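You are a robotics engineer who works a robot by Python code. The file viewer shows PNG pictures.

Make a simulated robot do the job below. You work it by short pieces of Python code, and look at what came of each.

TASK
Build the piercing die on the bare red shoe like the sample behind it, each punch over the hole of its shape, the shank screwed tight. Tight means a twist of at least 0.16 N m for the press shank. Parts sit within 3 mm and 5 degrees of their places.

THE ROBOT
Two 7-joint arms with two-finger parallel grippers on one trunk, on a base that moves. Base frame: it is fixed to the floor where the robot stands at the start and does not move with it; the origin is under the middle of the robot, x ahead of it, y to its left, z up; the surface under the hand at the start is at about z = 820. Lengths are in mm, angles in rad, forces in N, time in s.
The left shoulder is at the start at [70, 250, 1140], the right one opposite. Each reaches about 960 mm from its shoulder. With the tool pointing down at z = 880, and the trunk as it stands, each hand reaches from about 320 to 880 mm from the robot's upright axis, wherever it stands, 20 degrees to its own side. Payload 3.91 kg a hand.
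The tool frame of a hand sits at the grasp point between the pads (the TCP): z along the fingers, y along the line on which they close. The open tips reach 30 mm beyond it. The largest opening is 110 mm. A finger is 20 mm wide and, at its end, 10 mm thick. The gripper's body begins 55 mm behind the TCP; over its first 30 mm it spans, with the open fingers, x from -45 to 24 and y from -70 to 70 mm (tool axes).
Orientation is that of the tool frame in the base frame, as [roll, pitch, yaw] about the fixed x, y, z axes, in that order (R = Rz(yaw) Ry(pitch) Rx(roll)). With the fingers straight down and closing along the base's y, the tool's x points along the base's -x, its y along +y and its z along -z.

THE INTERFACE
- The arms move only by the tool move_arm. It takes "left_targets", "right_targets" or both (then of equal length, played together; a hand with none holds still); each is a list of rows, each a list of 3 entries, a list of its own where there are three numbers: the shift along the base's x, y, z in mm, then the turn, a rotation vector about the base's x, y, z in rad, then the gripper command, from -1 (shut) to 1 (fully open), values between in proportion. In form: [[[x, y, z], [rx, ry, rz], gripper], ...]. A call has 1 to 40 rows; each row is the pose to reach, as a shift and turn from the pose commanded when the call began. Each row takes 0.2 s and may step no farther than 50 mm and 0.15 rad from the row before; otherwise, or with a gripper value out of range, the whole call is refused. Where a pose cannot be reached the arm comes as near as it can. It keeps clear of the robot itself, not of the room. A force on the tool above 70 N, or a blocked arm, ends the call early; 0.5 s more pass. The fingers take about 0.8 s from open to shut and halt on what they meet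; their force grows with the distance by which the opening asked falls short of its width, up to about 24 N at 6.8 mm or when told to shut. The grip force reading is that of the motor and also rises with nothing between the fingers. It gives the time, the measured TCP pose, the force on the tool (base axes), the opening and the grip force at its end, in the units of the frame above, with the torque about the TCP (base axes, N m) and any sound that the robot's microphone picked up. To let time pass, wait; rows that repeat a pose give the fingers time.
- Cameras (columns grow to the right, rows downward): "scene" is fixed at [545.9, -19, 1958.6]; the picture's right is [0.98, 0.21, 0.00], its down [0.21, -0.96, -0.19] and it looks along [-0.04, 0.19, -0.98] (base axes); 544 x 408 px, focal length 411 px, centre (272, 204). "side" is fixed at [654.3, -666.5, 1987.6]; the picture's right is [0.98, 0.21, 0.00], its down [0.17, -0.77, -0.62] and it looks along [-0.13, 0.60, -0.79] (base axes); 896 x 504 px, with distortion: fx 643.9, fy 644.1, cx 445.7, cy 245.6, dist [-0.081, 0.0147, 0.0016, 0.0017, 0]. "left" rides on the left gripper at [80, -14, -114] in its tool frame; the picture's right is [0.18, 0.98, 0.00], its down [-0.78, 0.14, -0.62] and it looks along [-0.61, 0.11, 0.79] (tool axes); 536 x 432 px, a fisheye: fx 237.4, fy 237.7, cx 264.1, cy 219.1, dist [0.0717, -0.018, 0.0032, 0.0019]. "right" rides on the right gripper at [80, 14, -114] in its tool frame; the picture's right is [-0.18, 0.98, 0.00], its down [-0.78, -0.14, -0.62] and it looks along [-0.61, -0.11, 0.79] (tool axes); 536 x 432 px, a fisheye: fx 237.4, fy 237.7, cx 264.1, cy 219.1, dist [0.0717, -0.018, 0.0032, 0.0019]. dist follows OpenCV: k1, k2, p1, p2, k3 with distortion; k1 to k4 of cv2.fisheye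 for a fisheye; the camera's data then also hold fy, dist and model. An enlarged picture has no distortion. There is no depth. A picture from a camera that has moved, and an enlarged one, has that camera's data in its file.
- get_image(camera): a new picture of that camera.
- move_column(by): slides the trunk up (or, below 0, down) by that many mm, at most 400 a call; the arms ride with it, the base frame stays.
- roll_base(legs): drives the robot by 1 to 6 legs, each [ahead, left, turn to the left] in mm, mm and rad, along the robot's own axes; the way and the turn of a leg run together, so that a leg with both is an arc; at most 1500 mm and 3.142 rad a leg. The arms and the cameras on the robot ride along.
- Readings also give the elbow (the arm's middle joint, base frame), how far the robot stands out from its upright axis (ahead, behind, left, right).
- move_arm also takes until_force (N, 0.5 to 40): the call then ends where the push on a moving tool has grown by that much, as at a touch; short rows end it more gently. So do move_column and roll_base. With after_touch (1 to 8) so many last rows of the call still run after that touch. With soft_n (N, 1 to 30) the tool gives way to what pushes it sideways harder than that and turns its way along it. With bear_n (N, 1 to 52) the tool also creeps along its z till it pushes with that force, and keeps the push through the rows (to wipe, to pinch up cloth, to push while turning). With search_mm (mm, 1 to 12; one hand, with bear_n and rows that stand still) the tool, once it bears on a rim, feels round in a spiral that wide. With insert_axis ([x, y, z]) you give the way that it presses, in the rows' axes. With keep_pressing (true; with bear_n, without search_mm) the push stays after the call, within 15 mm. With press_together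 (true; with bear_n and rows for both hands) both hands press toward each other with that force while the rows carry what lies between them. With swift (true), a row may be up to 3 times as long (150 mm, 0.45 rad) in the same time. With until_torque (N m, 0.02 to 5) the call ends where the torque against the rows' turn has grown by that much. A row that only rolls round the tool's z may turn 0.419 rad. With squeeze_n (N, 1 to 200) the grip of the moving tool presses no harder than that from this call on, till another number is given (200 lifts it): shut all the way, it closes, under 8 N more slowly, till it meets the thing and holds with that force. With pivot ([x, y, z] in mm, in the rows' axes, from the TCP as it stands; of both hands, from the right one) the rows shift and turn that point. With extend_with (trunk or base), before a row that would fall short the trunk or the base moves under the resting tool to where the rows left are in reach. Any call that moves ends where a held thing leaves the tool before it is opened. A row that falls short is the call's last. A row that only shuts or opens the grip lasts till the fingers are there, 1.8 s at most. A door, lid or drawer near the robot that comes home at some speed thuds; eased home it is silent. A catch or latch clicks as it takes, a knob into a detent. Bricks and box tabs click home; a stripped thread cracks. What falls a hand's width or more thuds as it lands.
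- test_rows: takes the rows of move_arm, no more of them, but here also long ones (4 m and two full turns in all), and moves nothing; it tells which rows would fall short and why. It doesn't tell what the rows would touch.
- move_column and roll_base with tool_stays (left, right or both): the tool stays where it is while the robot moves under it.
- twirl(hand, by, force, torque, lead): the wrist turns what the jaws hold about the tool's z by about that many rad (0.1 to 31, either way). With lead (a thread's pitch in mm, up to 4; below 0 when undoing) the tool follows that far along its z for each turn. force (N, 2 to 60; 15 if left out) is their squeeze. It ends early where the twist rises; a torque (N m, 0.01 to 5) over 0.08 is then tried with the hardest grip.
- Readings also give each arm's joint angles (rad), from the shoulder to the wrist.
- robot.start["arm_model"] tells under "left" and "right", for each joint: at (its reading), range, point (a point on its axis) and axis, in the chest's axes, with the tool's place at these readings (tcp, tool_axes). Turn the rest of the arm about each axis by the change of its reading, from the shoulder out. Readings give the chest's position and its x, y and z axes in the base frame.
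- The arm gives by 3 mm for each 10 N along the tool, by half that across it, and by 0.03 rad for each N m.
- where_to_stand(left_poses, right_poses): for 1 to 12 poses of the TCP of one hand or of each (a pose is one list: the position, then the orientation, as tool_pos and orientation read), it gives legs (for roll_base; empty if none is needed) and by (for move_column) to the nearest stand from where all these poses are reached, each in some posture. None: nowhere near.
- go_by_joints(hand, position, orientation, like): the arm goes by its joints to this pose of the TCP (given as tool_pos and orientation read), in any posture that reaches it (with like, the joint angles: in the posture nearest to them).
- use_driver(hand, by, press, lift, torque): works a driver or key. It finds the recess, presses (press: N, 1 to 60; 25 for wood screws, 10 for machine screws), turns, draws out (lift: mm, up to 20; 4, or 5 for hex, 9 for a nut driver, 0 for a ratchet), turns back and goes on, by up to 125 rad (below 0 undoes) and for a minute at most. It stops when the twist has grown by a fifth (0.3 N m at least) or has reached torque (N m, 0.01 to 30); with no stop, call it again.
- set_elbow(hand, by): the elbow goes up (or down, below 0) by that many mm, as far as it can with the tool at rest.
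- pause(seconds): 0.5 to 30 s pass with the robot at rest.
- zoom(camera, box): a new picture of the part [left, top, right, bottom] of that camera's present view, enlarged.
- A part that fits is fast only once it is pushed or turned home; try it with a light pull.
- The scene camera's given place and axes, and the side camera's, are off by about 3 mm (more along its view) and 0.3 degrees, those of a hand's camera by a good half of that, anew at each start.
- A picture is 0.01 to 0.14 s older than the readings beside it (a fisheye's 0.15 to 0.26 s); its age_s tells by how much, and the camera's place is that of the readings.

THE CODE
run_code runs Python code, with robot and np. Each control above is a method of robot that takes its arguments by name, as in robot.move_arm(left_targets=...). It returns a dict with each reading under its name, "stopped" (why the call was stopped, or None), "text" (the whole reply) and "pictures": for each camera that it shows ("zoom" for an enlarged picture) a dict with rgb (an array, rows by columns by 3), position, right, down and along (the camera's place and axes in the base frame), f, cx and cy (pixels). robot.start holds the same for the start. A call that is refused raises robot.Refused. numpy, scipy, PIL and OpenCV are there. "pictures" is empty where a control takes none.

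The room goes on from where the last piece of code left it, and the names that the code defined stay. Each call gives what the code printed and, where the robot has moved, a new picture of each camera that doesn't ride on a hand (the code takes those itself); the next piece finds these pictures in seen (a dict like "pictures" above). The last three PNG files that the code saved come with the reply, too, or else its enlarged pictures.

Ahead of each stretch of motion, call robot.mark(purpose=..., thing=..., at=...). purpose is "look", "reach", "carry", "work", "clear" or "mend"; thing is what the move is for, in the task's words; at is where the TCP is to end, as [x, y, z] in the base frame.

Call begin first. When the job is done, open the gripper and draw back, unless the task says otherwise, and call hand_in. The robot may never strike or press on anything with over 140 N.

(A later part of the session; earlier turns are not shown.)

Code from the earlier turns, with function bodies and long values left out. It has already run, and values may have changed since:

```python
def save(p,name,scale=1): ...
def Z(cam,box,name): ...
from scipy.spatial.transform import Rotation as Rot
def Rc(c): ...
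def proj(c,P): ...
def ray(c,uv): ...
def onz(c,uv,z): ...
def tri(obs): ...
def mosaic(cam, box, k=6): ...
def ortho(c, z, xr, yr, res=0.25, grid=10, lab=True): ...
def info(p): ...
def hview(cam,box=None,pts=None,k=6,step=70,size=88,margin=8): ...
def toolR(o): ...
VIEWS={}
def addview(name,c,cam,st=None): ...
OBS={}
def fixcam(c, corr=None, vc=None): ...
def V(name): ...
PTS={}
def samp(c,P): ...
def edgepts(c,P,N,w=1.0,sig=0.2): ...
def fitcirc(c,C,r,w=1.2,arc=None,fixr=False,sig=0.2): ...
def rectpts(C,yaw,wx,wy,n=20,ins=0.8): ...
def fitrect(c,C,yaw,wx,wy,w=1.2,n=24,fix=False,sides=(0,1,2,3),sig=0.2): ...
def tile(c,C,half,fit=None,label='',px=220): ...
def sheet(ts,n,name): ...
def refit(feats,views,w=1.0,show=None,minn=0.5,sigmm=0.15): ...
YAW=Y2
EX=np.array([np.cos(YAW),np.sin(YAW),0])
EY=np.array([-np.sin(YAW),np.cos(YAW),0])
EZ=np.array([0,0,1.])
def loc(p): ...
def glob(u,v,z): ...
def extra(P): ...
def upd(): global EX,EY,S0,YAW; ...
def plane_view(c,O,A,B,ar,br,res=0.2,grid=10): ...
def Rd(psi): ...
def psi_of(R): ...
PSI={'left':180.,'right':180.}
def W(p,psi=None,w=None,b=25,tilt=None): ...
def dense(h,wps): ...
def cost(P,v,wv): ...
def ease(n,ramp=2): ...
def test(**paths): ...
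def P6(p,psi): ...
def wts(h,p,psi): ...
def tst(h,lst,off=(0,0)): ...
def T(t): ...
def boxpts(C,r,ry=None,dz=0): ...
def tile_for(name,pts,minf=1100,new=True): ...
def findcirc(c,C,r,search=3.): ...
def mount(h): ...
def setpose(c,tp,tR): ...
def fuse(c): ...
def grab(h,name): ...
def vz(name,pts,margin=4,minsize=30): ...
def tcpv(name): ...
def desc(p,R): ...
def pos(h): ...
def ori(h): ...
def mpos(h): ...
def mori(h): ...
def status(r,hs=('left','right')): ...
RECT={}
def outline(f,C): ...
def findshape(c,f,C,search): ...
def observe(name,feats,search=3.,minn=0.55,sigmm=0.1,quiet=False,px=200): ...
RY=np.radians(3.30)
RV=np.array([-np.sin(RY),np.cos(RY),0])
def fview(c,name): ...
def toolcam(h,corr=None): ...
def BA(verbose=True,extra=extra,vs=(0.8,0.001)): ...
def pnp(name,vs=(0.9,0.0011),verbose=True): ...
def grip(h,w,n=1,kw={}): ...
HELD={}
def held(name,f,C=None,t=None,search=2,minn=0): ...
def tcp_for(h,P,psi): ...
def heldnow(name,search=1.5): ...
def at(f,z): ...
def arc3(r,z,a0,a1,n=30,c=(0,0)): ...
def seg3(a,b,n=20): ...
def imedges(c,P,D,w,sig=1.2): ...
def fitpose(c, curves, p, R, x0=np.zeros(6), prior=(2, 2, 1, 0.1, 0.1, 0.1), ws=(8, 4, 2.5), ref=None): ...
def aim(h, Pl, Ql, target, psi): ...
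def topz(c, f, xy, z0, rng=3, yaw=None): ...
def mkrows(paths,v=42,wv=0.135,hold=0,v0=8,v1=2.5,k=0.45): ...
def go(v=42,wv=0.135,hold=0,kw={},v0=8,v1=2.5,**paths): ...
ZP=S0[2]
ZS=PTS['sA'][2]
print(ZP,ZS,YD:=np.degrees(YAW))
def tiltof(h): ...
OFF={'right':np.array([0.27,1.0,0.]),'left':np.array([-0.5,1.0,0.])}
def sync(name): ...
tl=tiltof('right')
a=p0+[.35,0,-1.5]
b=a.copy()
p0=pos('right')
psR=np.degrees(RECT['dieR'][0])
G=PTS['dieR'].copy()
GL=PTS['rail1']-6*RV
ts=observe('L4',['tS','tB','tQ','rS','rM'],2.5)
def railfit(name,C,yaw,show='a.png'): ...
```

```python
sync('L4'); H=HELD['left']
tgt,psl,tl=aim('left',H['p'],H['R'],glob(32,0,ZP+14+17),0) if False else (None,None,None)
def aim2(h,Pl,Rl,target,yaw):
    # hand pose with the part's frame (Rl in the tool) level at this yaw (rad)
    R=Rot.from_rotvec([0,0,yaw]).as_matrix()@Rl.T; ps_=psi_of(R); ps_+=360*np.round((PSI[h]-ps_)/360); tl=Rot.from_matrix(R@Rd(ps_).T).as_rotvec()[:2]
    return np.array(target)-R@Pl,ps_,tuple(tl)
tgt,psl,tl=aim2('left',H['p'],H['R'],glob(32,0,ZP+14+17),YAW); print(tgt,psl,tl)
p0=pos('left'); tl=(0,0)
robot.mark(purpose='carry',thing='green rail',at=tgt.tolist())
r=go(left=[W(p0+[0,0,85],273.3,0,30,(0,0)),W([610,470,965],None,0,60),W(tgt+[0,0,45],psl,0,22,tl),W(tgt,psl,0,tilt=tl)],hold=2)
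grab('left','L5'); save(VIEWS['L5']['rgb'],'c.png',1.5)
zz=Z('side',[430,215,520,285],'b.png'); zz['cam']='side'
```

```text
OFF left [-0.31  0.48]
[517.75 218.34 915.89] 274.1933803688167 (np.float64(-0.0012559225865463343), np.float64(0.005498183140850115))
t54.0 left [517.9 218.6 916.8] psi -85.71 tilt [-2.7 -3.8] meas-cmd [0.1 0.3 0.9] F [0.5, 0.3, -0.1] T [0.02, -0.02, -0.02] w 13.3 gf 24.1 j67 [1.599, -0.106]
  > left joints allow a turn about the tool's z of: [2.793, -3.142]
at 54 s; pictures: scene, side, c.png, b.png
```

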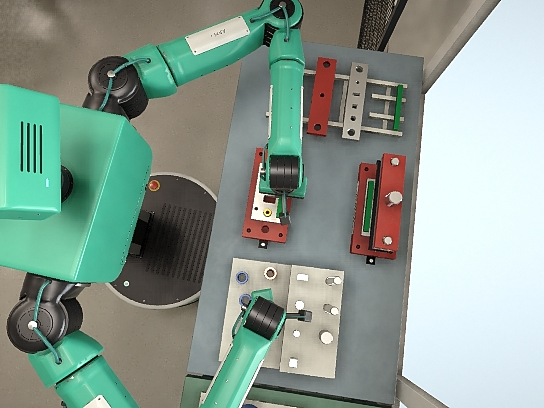

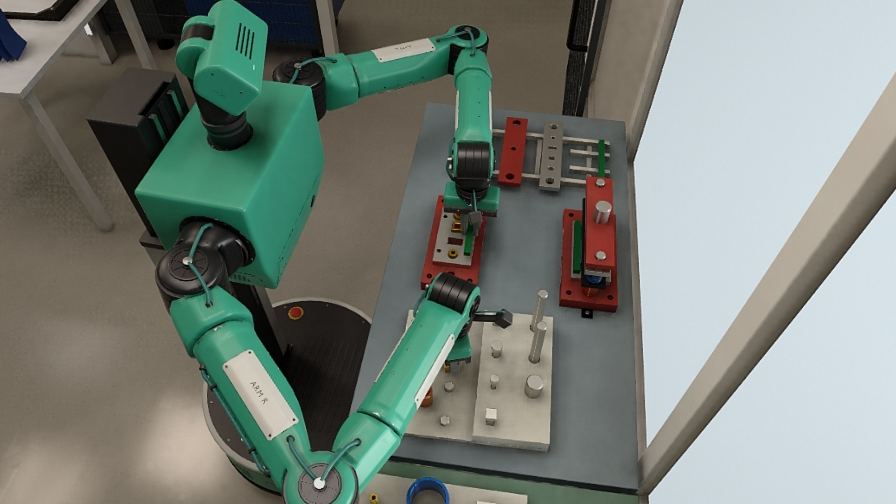

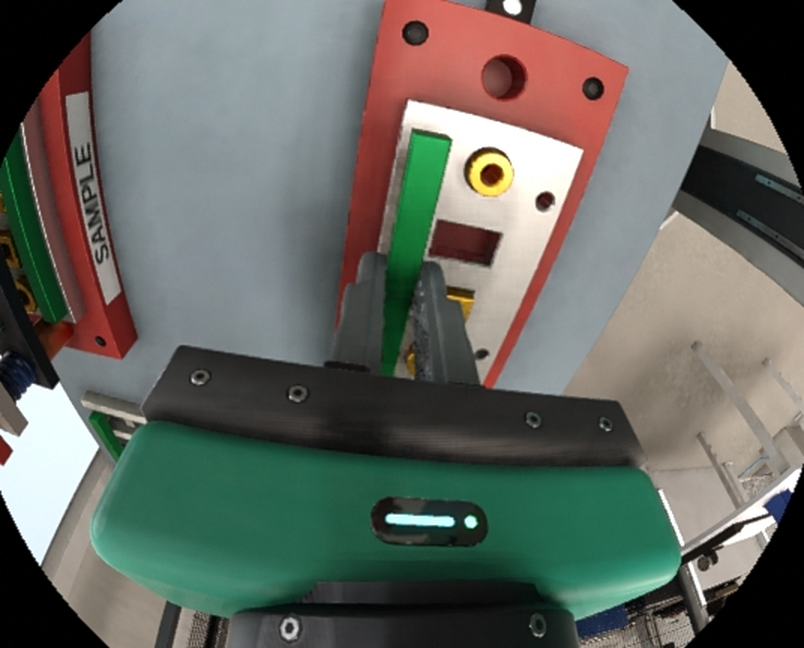

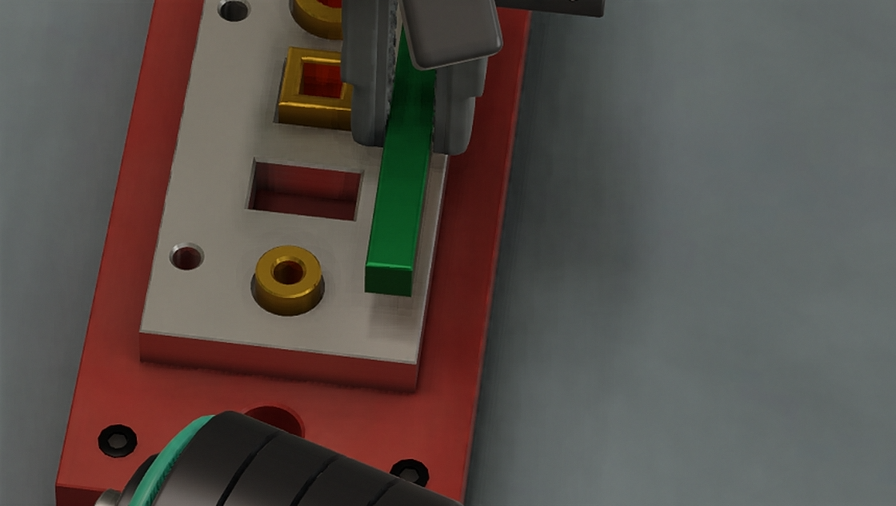

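```python
ts=observe('L5',['sA','sB','PS','dA','dC','mC'],2.5); pnp('L5'); sheet(ts,8,'b.png')
p,R=tcpv('L5'); H=HELD['left']; railfit('L5',p+R@H['p'],np.radians(psi_of(R@H['R']))); H=HELD['left']
def pins(name,u):
    p,R=tcpv(name); H=HELD['left']
    for s in(-50,50): print('pin',s,loc(p+R@(H['p']+H['R']@[0,s,-25]))-[u,s,ZP])
pins('L5',32); sync('L5')
```

```text
L5 sA D11.93 n1.00 (0.2,0.8); sB D11.75 n1.00 (0.1,0.8); PS D22.24 n1.00 (0.9,-0.2); dA D10.68 n0.94 (0.3,0.7); dC D10.64 n0.63 (0.3,0.4); mC D12.20 n0.70 (-0.4,0.4); 
L5 res {'sA': 0.1, 'sB': 0.04, 'PS': 1.37, 'dA': 0.02, 'dC': 0.05, 'mC': 0.07} vc [-0.07 -0.72  0.36] [ 0.18  0.05 -0.1 ] 
  true [517.19 217.65 917.62] psi -85.69 tilt [-1.4 -3.3] true-cmd [-0.56 -0.69  1.72]
  pose [ 0.12 -0.04  0.  ] deg [-0.    0.   -0.23] res [1.07, -1.16, 0.02] in 0.57
rail [517.27 224.04 898.31] yaw 3.75 in tool [-6.39 -0.49 19.3 ] rel yaw -0.56
pin -50 [-0.43 -0.71  7.72]
pin 50 [-0.23 -0.71  7.72]
  OFF left [-0.87 -0.21]
at 54 s; pictures: b.png, a.png
```

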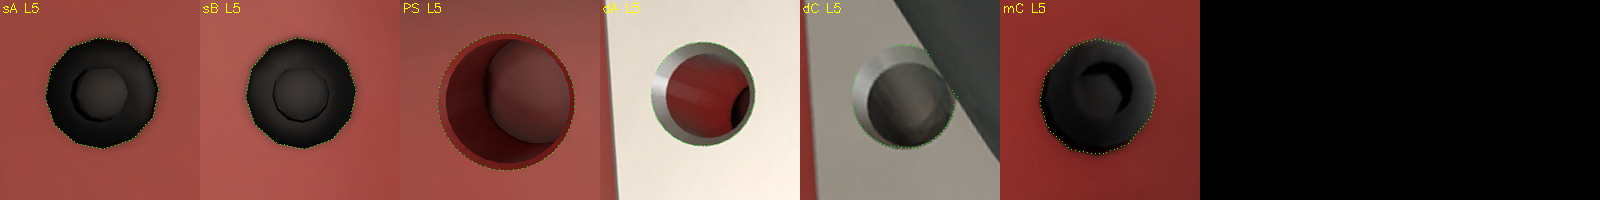

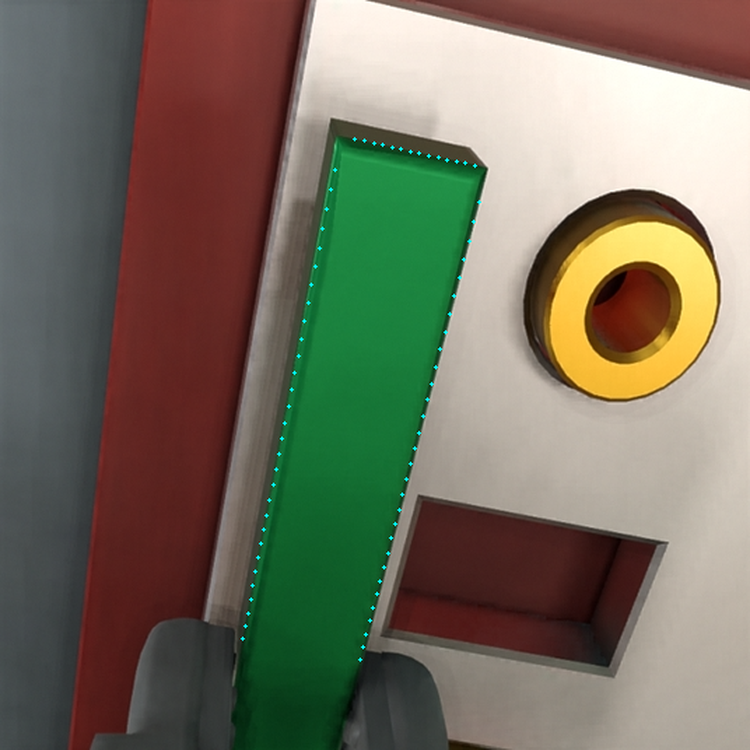

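```python
PTS['PS']=glob(0,-100,ZS); OBS.pop(('L5','PS'))
def railfit(name,C,yaw,show='a.png',t=None):
    R0=Rot.from_rotvec([0,0,yaw]).as_matrix(); t=t or vz(name,[C+R0@[a,b,0] for a in(-10,10) for b in(-76,-10)],margin=2); c=T(t)
    cur=[seg3([6.9,-67,0],[6.9,-20,0],30),seg3([-6.9,-67,0],[-6.9,-20,0],30),seg3([-5.5,-69.8,0],[5.5,-69.8,0],14)]
    x,im=fitpose(c,cur,C,R0,prior=(3,3,.01,1e-4,1e-4,.05),ws=(9,4,2.5)); save(im,show,1.4)
    p,R=tcpv(name); Cw=C+R0@x[:3]; Rw=R0@Rot.from_rotvec(x[3:]).as_matrix()
    HELD['left']=dict(f='rail',p=R.T@(Cw-p),R=R.T@Rw); print('rail',Cw,'yaw %.2f'%psi_of(Rw),'in tool',HELD['left']['p'],'rel yaw %.2f'%(psi_of(Rw)-psi_of(R)-90))
p,R=tcpv('L5'); railfit('L5',p+R@H['p'],np.radians(psi_of(R@H['R'])),t=VIEWS['L5']['tiles'][-1]); pins('L5',32); H=HELD['left']
e=loc(p+R@(H['p']+H['R']@[0,0,-25]))-[32,0,0]; dy=YD-psi_of(R@H['R']); print(e,dy)
p0=pos('left'); tl=tiltof('left'); a=p0-0.7*(e[0]*EX+e[1]*EY)-[0,0,3]; b=a.copy(); b[2]=ZP+14+H['p'][2]-1.0
robot.mark(purpose='carry',thing='green rail',at=b.tolist())
r=go(left=[W(a,PSI['left']+dy,0,1,tl),W(b,PSI['left']+dy,0,tilt=tl)],v=3.5,v0=3,hold=2,kw=dict(until_force=10))
```

```text
pose [-0.34 -0.75  0.  ] deg [-0.    0.    0.46] res [0.23, -0.25, 0.04] in 1.00
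rail [516.98 223.27 898.31] yaw 4.21 in tool [-5.64 -0.15 19.3 ] rel yaw -0.09
pin -50 [-0.37 -1.46  7.72]
pin 50 [-0.98 -1.46  7.72]
[ -0.67  -1.46 873.31] -0.3513166280510509
t55.8 left [516.7 217.1 898.4] psi -86.06 tilt [-1.8 -2.7] meas-cmd [-0.9 -1.6  0.5] F [1.1, -1.5, 4.4] T [-0.21, 0.02, -0.01] w 13.3 gf 23.9 j67 [1.578, -0.12]
  > left joints allow a turn about the tool's z of: [2.793, -3.142]
at 56 s; pictures: scene, side, a.png
```

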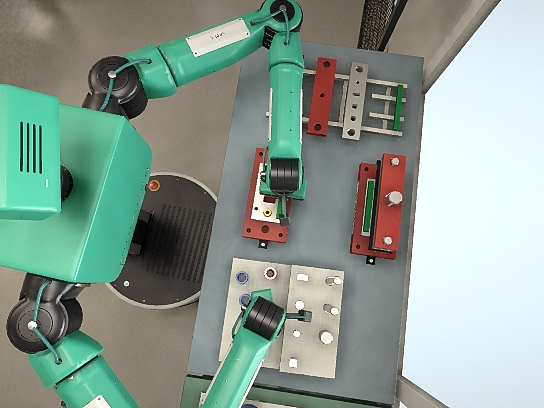

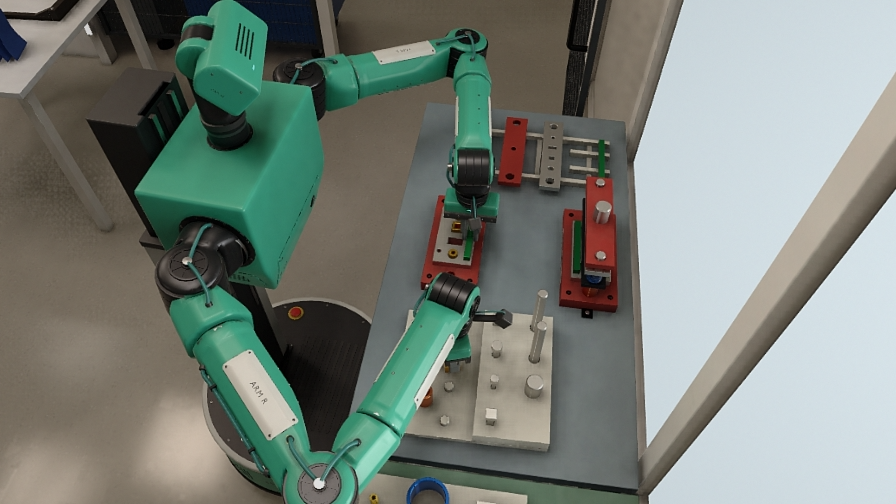

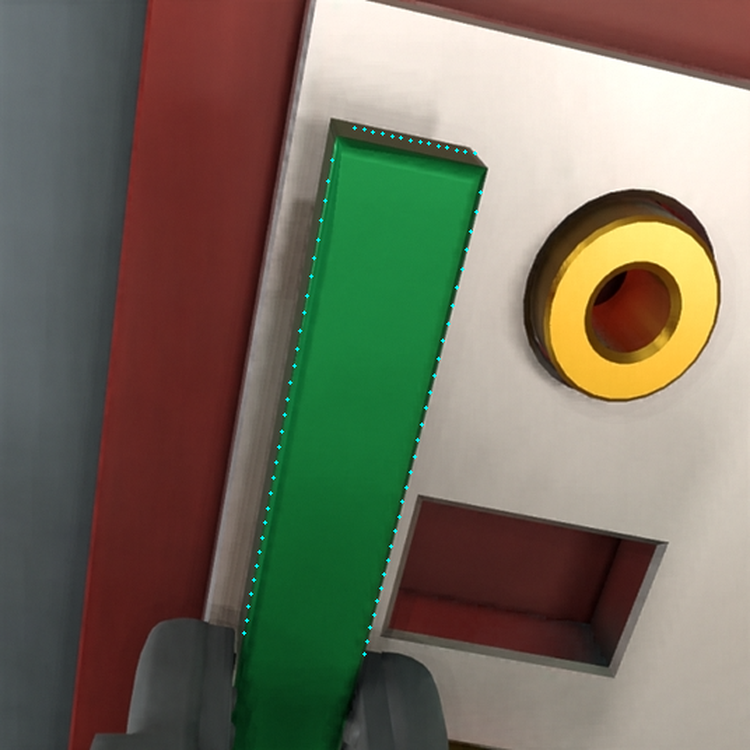

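```python
grab('left','L6'); ts=observe('L6',['sA','sB','PS','dA'],2.5); pnp('L6')
def railfit(name,C,yaw,show='a.png',t=None):
    R0=Rot.from_rotvec([0,0,yaw]).as_matrix(); t=t or vz(name,[C+R0@[a,b,0] for a in(-10,10) for b in(-76,-10)],margin=2); c=T(t)
    cur=[seg3([6.9,-67,0],[6.9,-20,0],30),seg3([-6.9,-67,0],[-6.9,-20,0],30),seg3([-5.5,-69.8,-.2],[5.5,-69.8,-.2],14),seg3([-5.5,-70,-14],[5.5,-70,-14],14)]
    best=None
    x,im=fitpose(c,cur,C,R0,prior=(3,3,.01,1e-4,1e-4,.05),ws=(4,3,2.5)); save(im,show,1.4)
    p,R=tcpv(name); Cw=C+R0@x[:3]; Rw=R0@Rot.from_rotvec(x[3:]).as_matrix()
    HELD['left']=dict(f='rail',p=R.T@(Cw-p),R=R.T@Rw); print('rail',Cw,loc(Cw),'yaw %.2f'%psi_of(Rw),'in tool',HELD['left']['p'],'rel yaw %.2f'%(psi_of(Rw)-psi_of(R)-90))
p,R=tcpv('L6'); railfit('L6',p+R@[-6.4,-.15,19.3],np.radians(psi_of(R)+90))
zz=Z('side',[430,215,520,285],'b.png'); zz['cam']='side'
c=fixcam(zz); save(plane_view(c,glob(32,-70,0),EX,EZ,(-15,15),(855,890),0.06,5),'c.png')
```

```text
L6 sA D12.03 n0.98 (-0.3,-0.5); sB D11.81 n1.00 (-0.0,-0.4); PS D22.49 n1.00 (-0.0,-0.4); dA D10.72 n0.83 (-0.2,-0.3); 
L6 res {'sA': 0.08, 'sB': 0.02, 'PS': 0.11, 'dA': 0.05} vc [ 0.    0.35 -0.37] [ 0.28 -0.24  0.04] 
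  true [517.58 218.51 898.71] psi -86.09 tilt [-1.1 -2.5] true-cmd [-0.02 -0.2   0.82]
  pose [0.05 0.1  0.  ] deg [-0.    0.   -0.08] res [0.22, -0.23, -0.0, None] in 1.00
rail [517.38 224.99 879.4 ] [ 31.85   0.23 879.4 ] yaw 3.82 in tool [-6.5 -0.2 19.3] rel yaw -0.08
at 56 s; pictures: a.png, b.png, c.png
```

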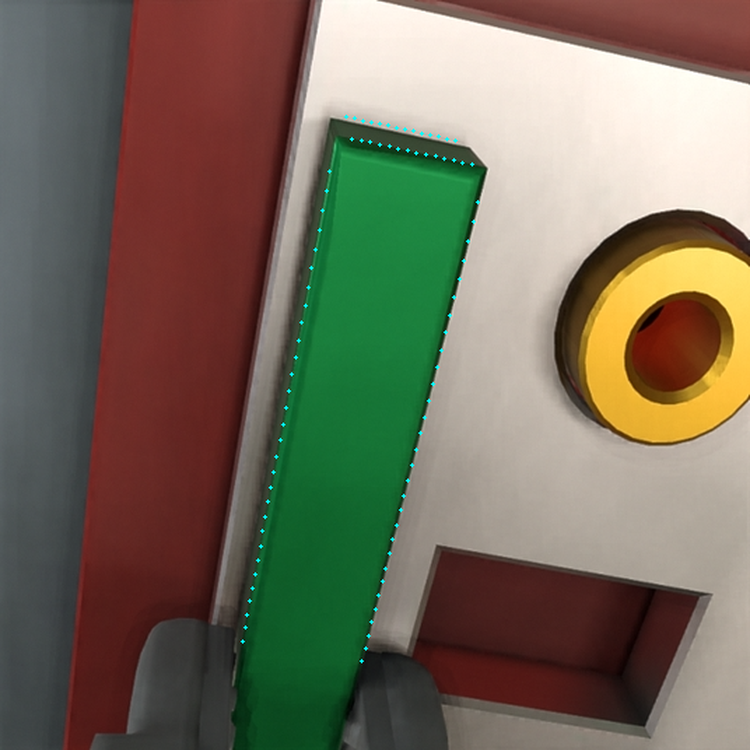

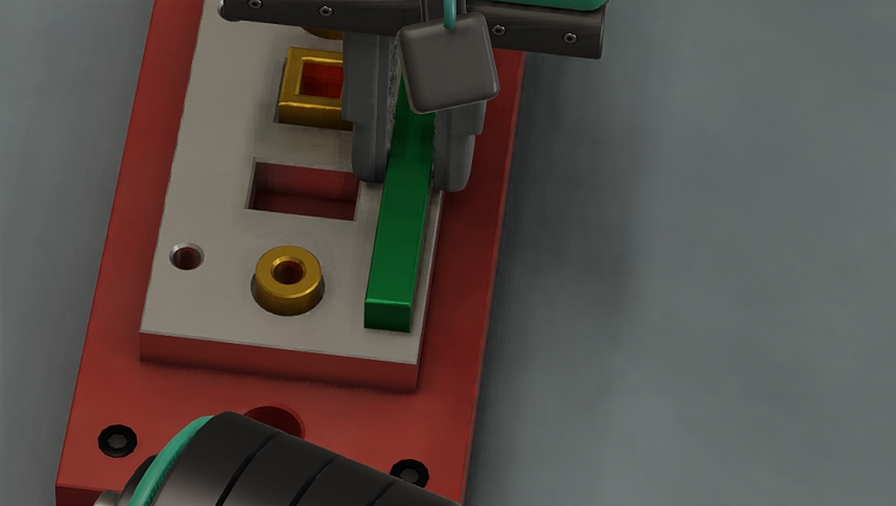

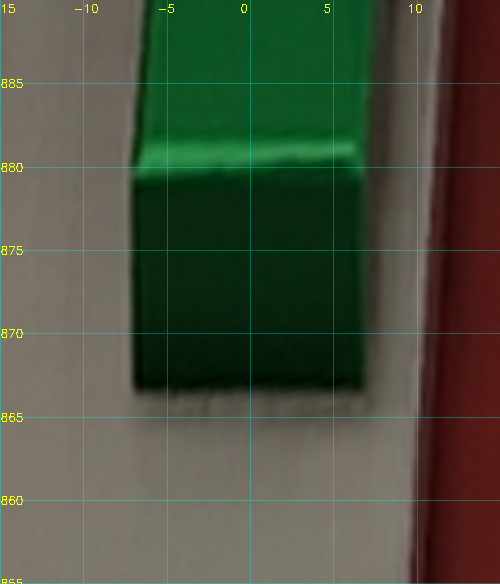

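```python
a=Z('side',[570,60,720,200],'a.png'); a['cam']='side'; b=Z('scene',[370,20,490,150],'b.png'); b['cam']='scene'
ZA,ZB=fixcam(a),fixcam(b)
save(np.hstack([ortho(ZB,820,(740,940),(380,720),0.4,20),ortho(ZA,820,(740,940),(380,720),0.4,20),ortho(V('L3'),820,(740,940),(380,720),0.4,20)]),'c.png')
```

```text
at 56 s; pictures: a.png, b.png, c.png
```

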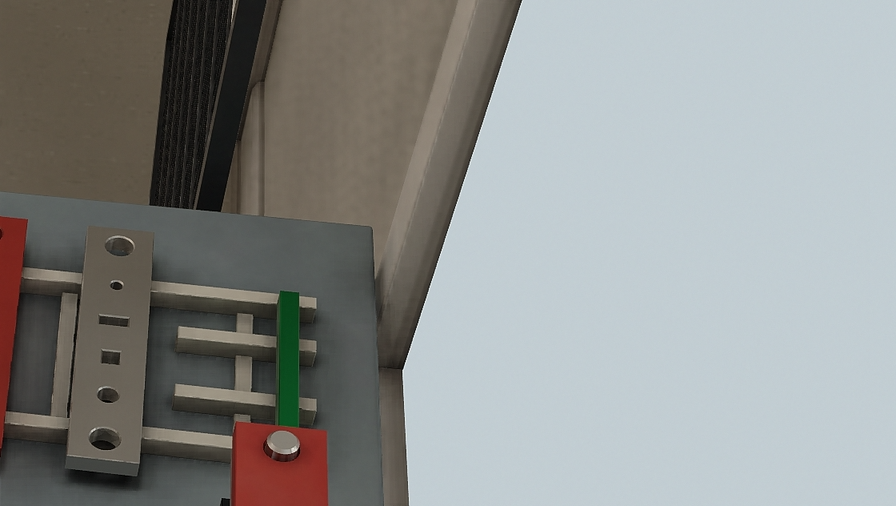

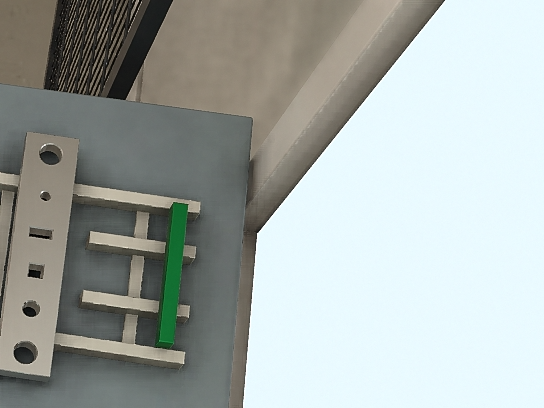

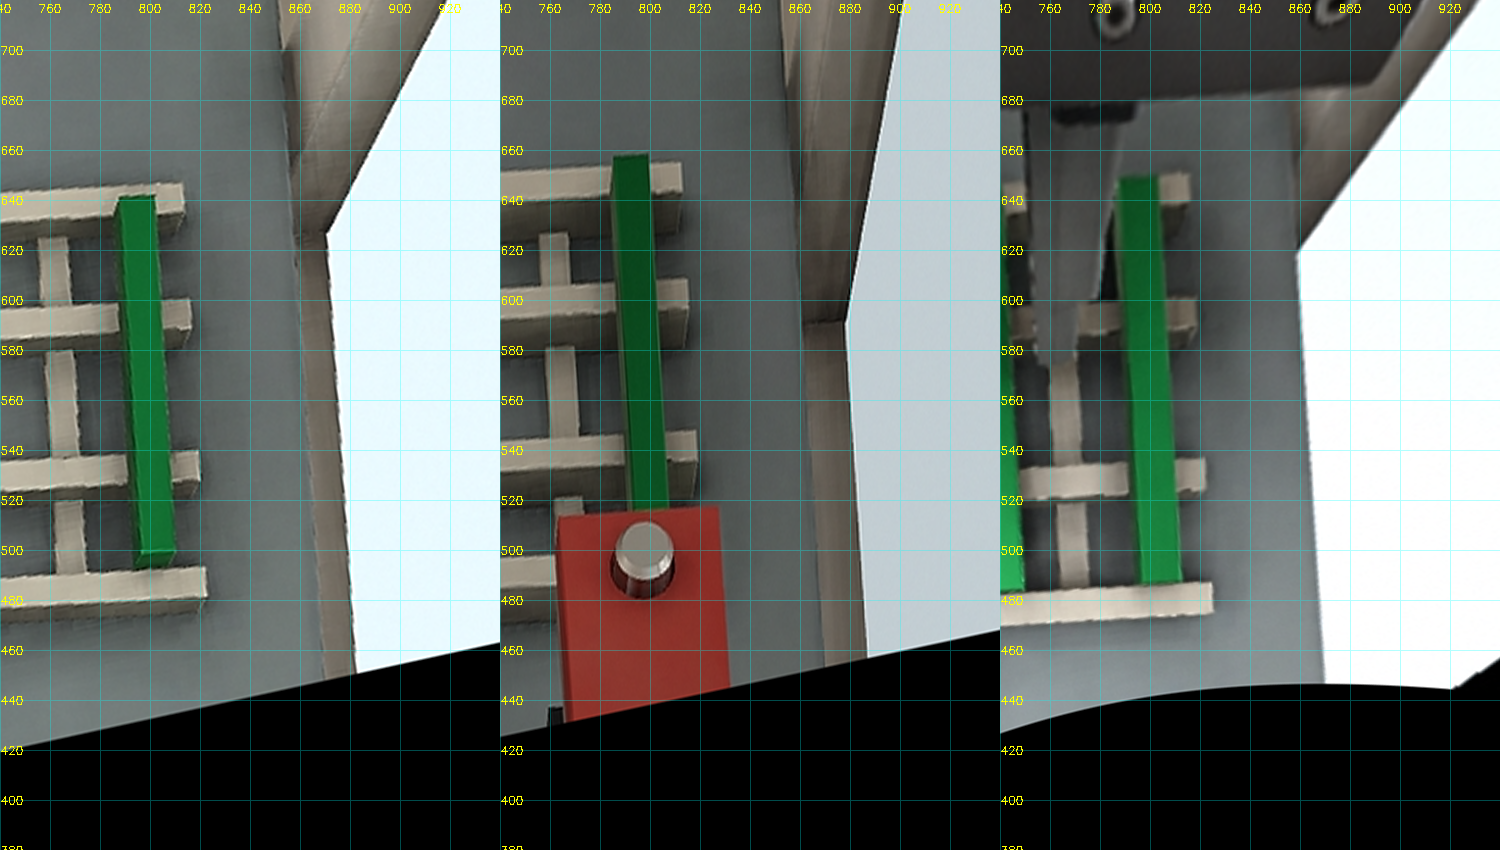

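```python
p0=pos('left')
robot.mark(purpose='clear',thing='green rail',at=(p0+[0,0,40]).tolist())
r=grip('left',23)
GL=PTS['rail2']-6*RV; GL[2]=849-11+30
path=[W(p0+[0,0,55],PSI['left'],23,25),W([620,480,960],None,None,70),W(GL+[0,0,60],273.3,30,25,(0,0)),W(GL,273.3,30)]
test(left=path)
robot.mark(purpose='reach',thing='second green rail',at=GL.tolist())
r=go(left=path,v1=3)
r=grip('left',0,2)
grab('left','L7'); save(VIEWS['L7']['rgb'],'c.png',1.5)
ts=observe('L7',['tS','tB','tQ','rS','rM'],2.5); pnp('L7'); sheet(ts,8,'b.png')
p,R=tcpv('L7'); C=PTS['rail2'].copy(); C+=R[:,1]*((p+R@[0,-.2,0]-C)@R[:,1]); railfit('L7',C,np.radians(psi_of(R)+90))
```

```text
t57.2 left [516.7 216.7 898.6] psi -86.06 tilt [-2.  -0.7] meas-cmd [-0.9 -2.   0.7] F [1.0, 0.2, 0.6] T [0.03, 0.0, -0.02] w 23.3 gf 0.0 j67 [1.58, -0.12]
  > left joints allow a turn about the tool's z of: [2.793, -3.142]
19 rows
every row is in reach
t61.3 left [792.1 551.4 865.7] psi -86.75 tilt [0.9 1.6] meas-cmd [-0.9  1.9 -2.3] F [-0.6, 0.1, -1.2] T [0.0, 0.0, -0.02] w 30.3 gf 0.1 j67 [1.494, -1.372]
  > left joints allow a turn about the tool's z of: [1.571, -4.363]
t62.1 left [793.8 551.3 866.1] psi -86.80 tilt [-0.7 -5.6] meas-cmd [ 0.8  1.8 -1.9] F [0.4, -1.3, 1.0] T [-0.01, 0.02, 0.01] w 13.4 gf 24.1 j67 [1.487, -1.368]
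  > left joints allow a turn about the tool's z of: [1.571, -4.363]
L7 tS D22.77 n0.88 (-0.8,1.0); tB D16.77 n0.90 (-1.0,1.1); tQ 14.77x14.75 y3.17 n1.00 (-0.7,1.2); rS D22.55 n0.48 (-1.3,1.0) REJ; rM D12.51 n0.69 (-1.7,1.3); 
L7 res {'tS': 0.09, 'tB': 0.07, 'tQ': 0.17, 'rM': 0.17} vc [ 0.27 -0.99 -0.49] [-0.06 -0.5  -0.09] 
  true [793.4  550.86 866.04] psi -86.79 tilt [ 1.8 -6. ] true-cmd [ 0.4   1.31 -1.96]
  pose [ 0.02  0.28 -0.  ] deg [ 0.   -0.    0.03] res [-0.71, 0.4, None, 0.01] in 0.85
rail [793.44 555.86 849.05] [329.56 311.76 849.05] yaw 3.25 in tool [-4.97 -0.22 16.99] rel yaw 0.03
at 62 s; pictures: scene, side, c.png, b.png, a.png
```

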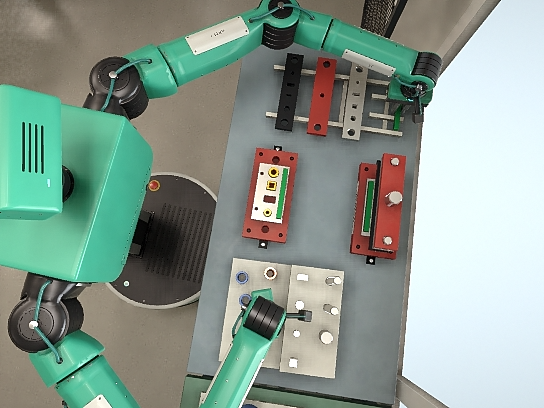

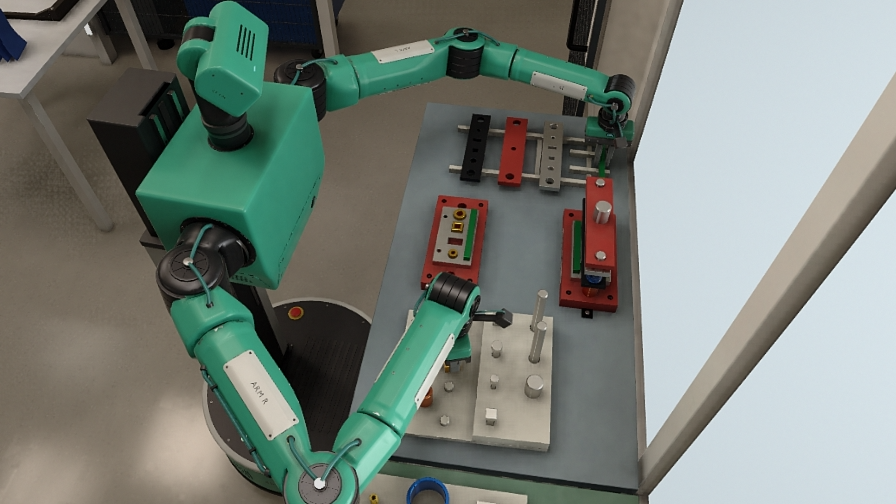

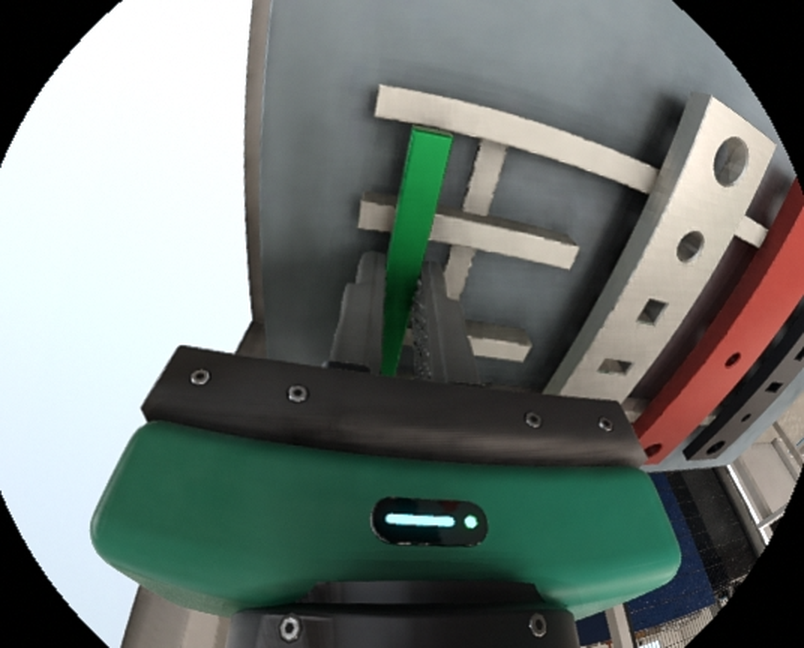

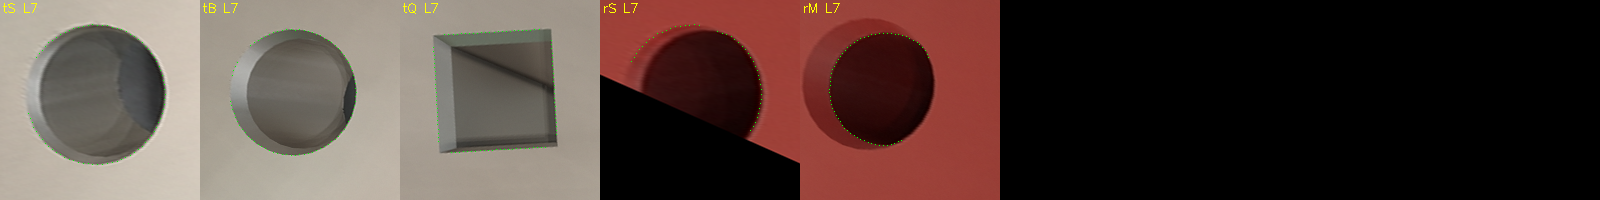

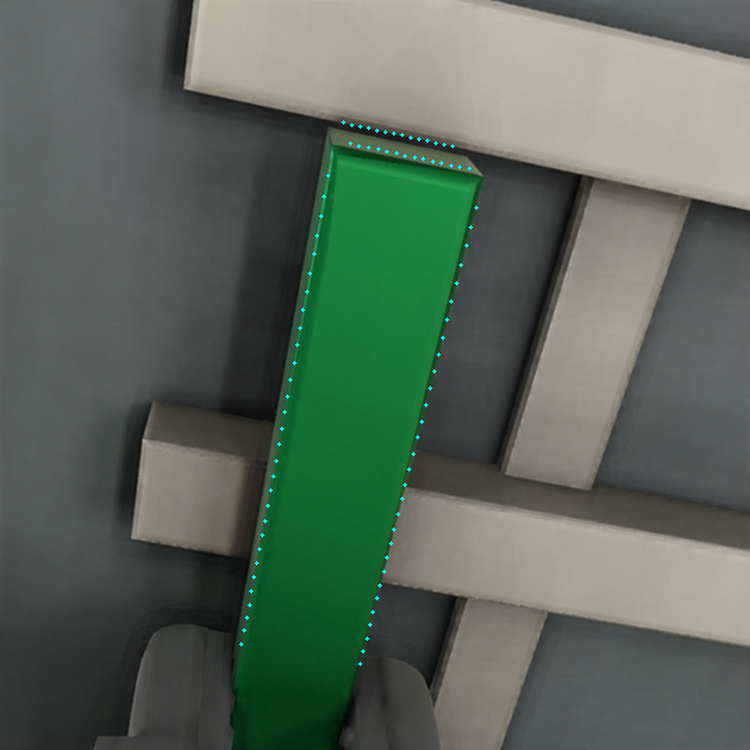

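```python
def railfit(name,C,yaw,show='a.png',t=None):
    R0=Rot.from_rotvec([0,0,yaw]).as_matrix(); t=t or vz(name,[C+R0@[a,b,0] for a in(-10,10) for b in(-76,-10)],margin=2); c=T(t)
    cur=[seg3([6.9,-67,0],[6.9,-20,0],30),seg3([-6.9,-67,0],[-6.9,-20,0],30),seg3([-5.5,-69.8,-.2],[5.5,-69.8,-.2],14)]
    x,im=fitpose(c,cur,C,R0,prior=(3,3,.01,1e-4,1e-4,.05),ws=(4,3,2.5)); save(im,show,1.4)
    p,R=tcpv(name); Cw=C+R0@x[:3]; Rw=R0@Rot.from_rotvec(x[3:]).as_matrix()
    HELD['left']=dict(f='rail',p=R.T@(Cw-p),R=R.T@Rw); print('rail',Cw,loc(Cw),'yaw %.2f'%psi_of(Rw),'in tool',HELD['left']['p'],'rel yaw %.2f'%(psi_of(Rw)-psi_of(R)-90))
railfit('L7',p+R@[-5.5,-.2,17],np.radians(psi_of(R)+90),t=VIEWS['L7']['tiles'][-1],show='b.png')
sync('L7'); H=HELD['left']
tgt,psl,tl=aim2('left',H['p'],H['R'],glob(-32,0,ZP+14+15),YAW); tl=(0,0); tgt[:2]+=(OFF['left']-[-.8,-.2,0])[:2]; print(tgt,psl)
p0=pos('left')
robot.mark(purpose='carry',thing='second green rail',at=tgt.tolist())
r=go(left=[W(p0+[0,0,85],273.3,0,30,(0,0)),W([600,470,965],None,0,70),W(tgt+[0,0,48],psl,0,22,tl),W(tgt,psl,0,tilt=tl)],hold=2)
grab('left','L8'); ts=observe('L8',['sA','sB','PS','mC'],2.5); pnp('L8'); sheet(ts,8,'c.png')
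p,R=tcpv('L8'); railfit('L8',p+R@H['p'],np.radians(psi_of(R@H['R']))); pins('L8',-32)
```

```text
pose [-0.   -0.21 -0.  ] deg [ 0.   -0.    0.05] res [-0.64, 0.38, -0.02] in 0.86
rail [793.41 556.18 849.05] [329.55 312.09 849.05] yaw 3.26 in tool [-5.29 -0.2  17.  ] rel yaw 0.05
  OFF left [-0.47  1.1 ]
[454.08 216.43 911.58] 273.81343898481657
t66.6 left [453.  214.9 912.1] psi -86.34 tilt [0.6 5.6] meas-cmd [-1.1 -1.5  0.5] F [0.6, 0.3, -1.1] T [0.04, -0.01, -0.02] w 13.4 gf 23.9 j67 [1.606, 0.035]
  > left joints allow a turn about the tool's z of: [2.967, -2.967]
L8 sA D11.81 n1.00 (-0.9,0.6); sB D11.92 n1.00 (-0.8,0.5); PS D22.45 n0.97 (-0.8,0.6); mC D12.25 n0.82 (-1.1,0.1); 
L8 res {'sA': 0.03, 'sB': 0.03, 'PS': 0.05, 'mC': 0.06} vc [ 0.78 -0.59  0.02] [ 0.4  -0.52  0.37] 
  true [453.35 214.97 912.56] psi -86.36 tilt [2.8 5.1] true-cmd [-0.73 -1.46  0.99]
  pose [ 0.01 -0.09 -0.  ] deg [ 0.   -0.    0.06] res [-0.22, 0.01, -0.02] in 0.97
rail [453.14 220.23 895.58] [-32.57  -0.19 895.58] yaw 3.75 in tool [-5.21 -0.21 17.  ] rel yaw 0.11
pin -50 [-0.67 -0.19  5.  ]
pin 50 [-0.47 -0.19  5.  ]
at 67 s; pictures: scene, side, b.png, c.png, a.png
```

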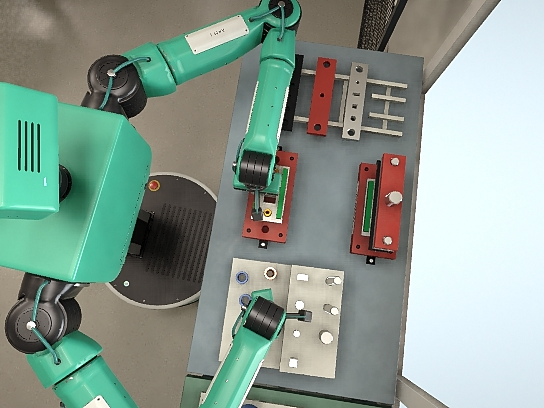

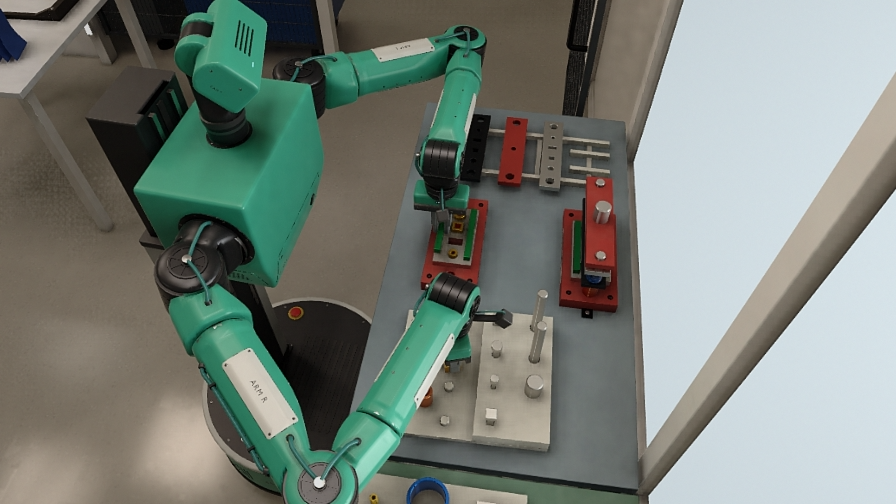

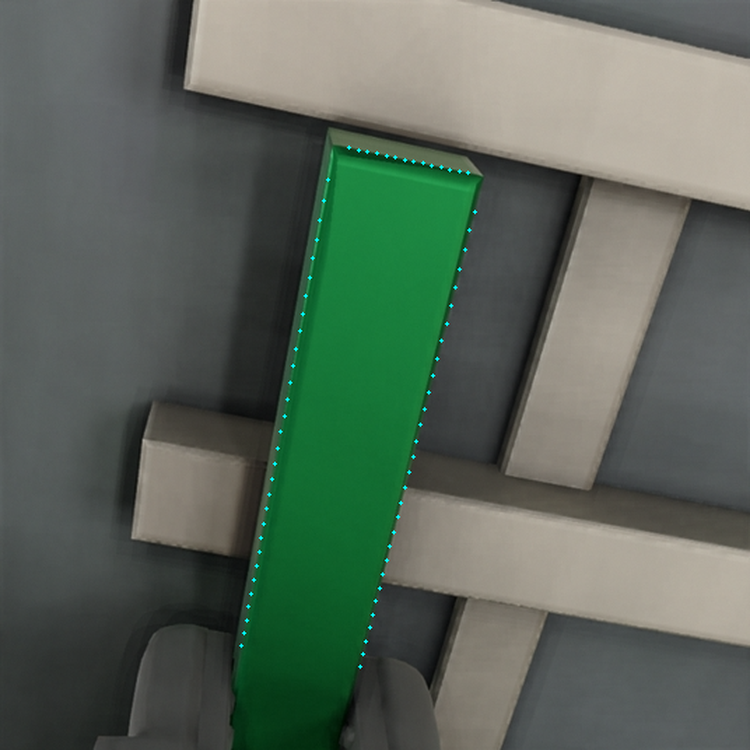

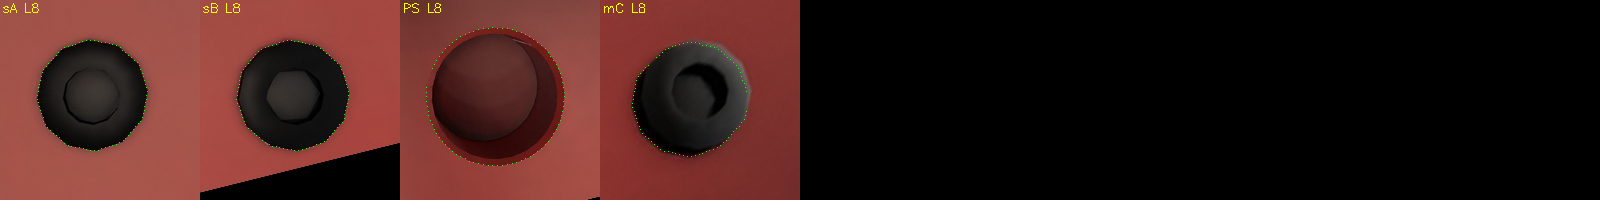

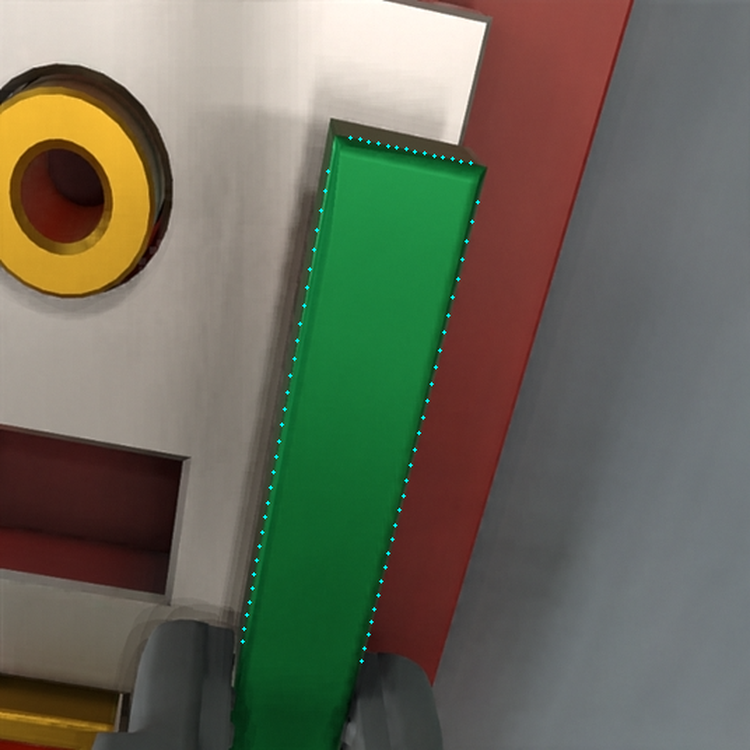

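```python
sync('L8'); H=HELD['left']
p0=pos('left'); tl=tiltof('left'); a=p0+0.5*EX+0.15*EY-[0,0,2.5]; b=a.copy(); b[2]=ZP+14+H['p'][2]-1.0
robot.mark(purpose='carry',thing='second green rail',at=b.tolist())
r=go(left=[W(a,PSI['left']+.08,0,1,tl),W(b,PSI['left']+.08,0,tilt=tl)],v=3.5,v0=3,hold=2,kw=dict(until_force=10))
zz=Z('side',[415,215,505,285],'b.png'); zz['cam']='side'
c=fixcam(zz); save(plane_view(c,glob(0,-70,0),EX,EZ,(-50,50),(855,890),0.08,5),'c.png')
```

```text
OFF left [-1.2  -0.36]
t68.2 left [454.5 215.  896.3] psi -85.89 tilt [-3.3  4.4] meas-cmd [ 0.7 -0.2  0.7] F [2.5, -1.7, 0.9] T [-0.1, -0.08, 0.02] w 13.4 gf 23.8 j67 [1.587, 0.035]
  > left joints allow a turn about the tool's z of: [2.967, -2.967]
at 68 s; pictures: scene, side, b.png, c.png
```

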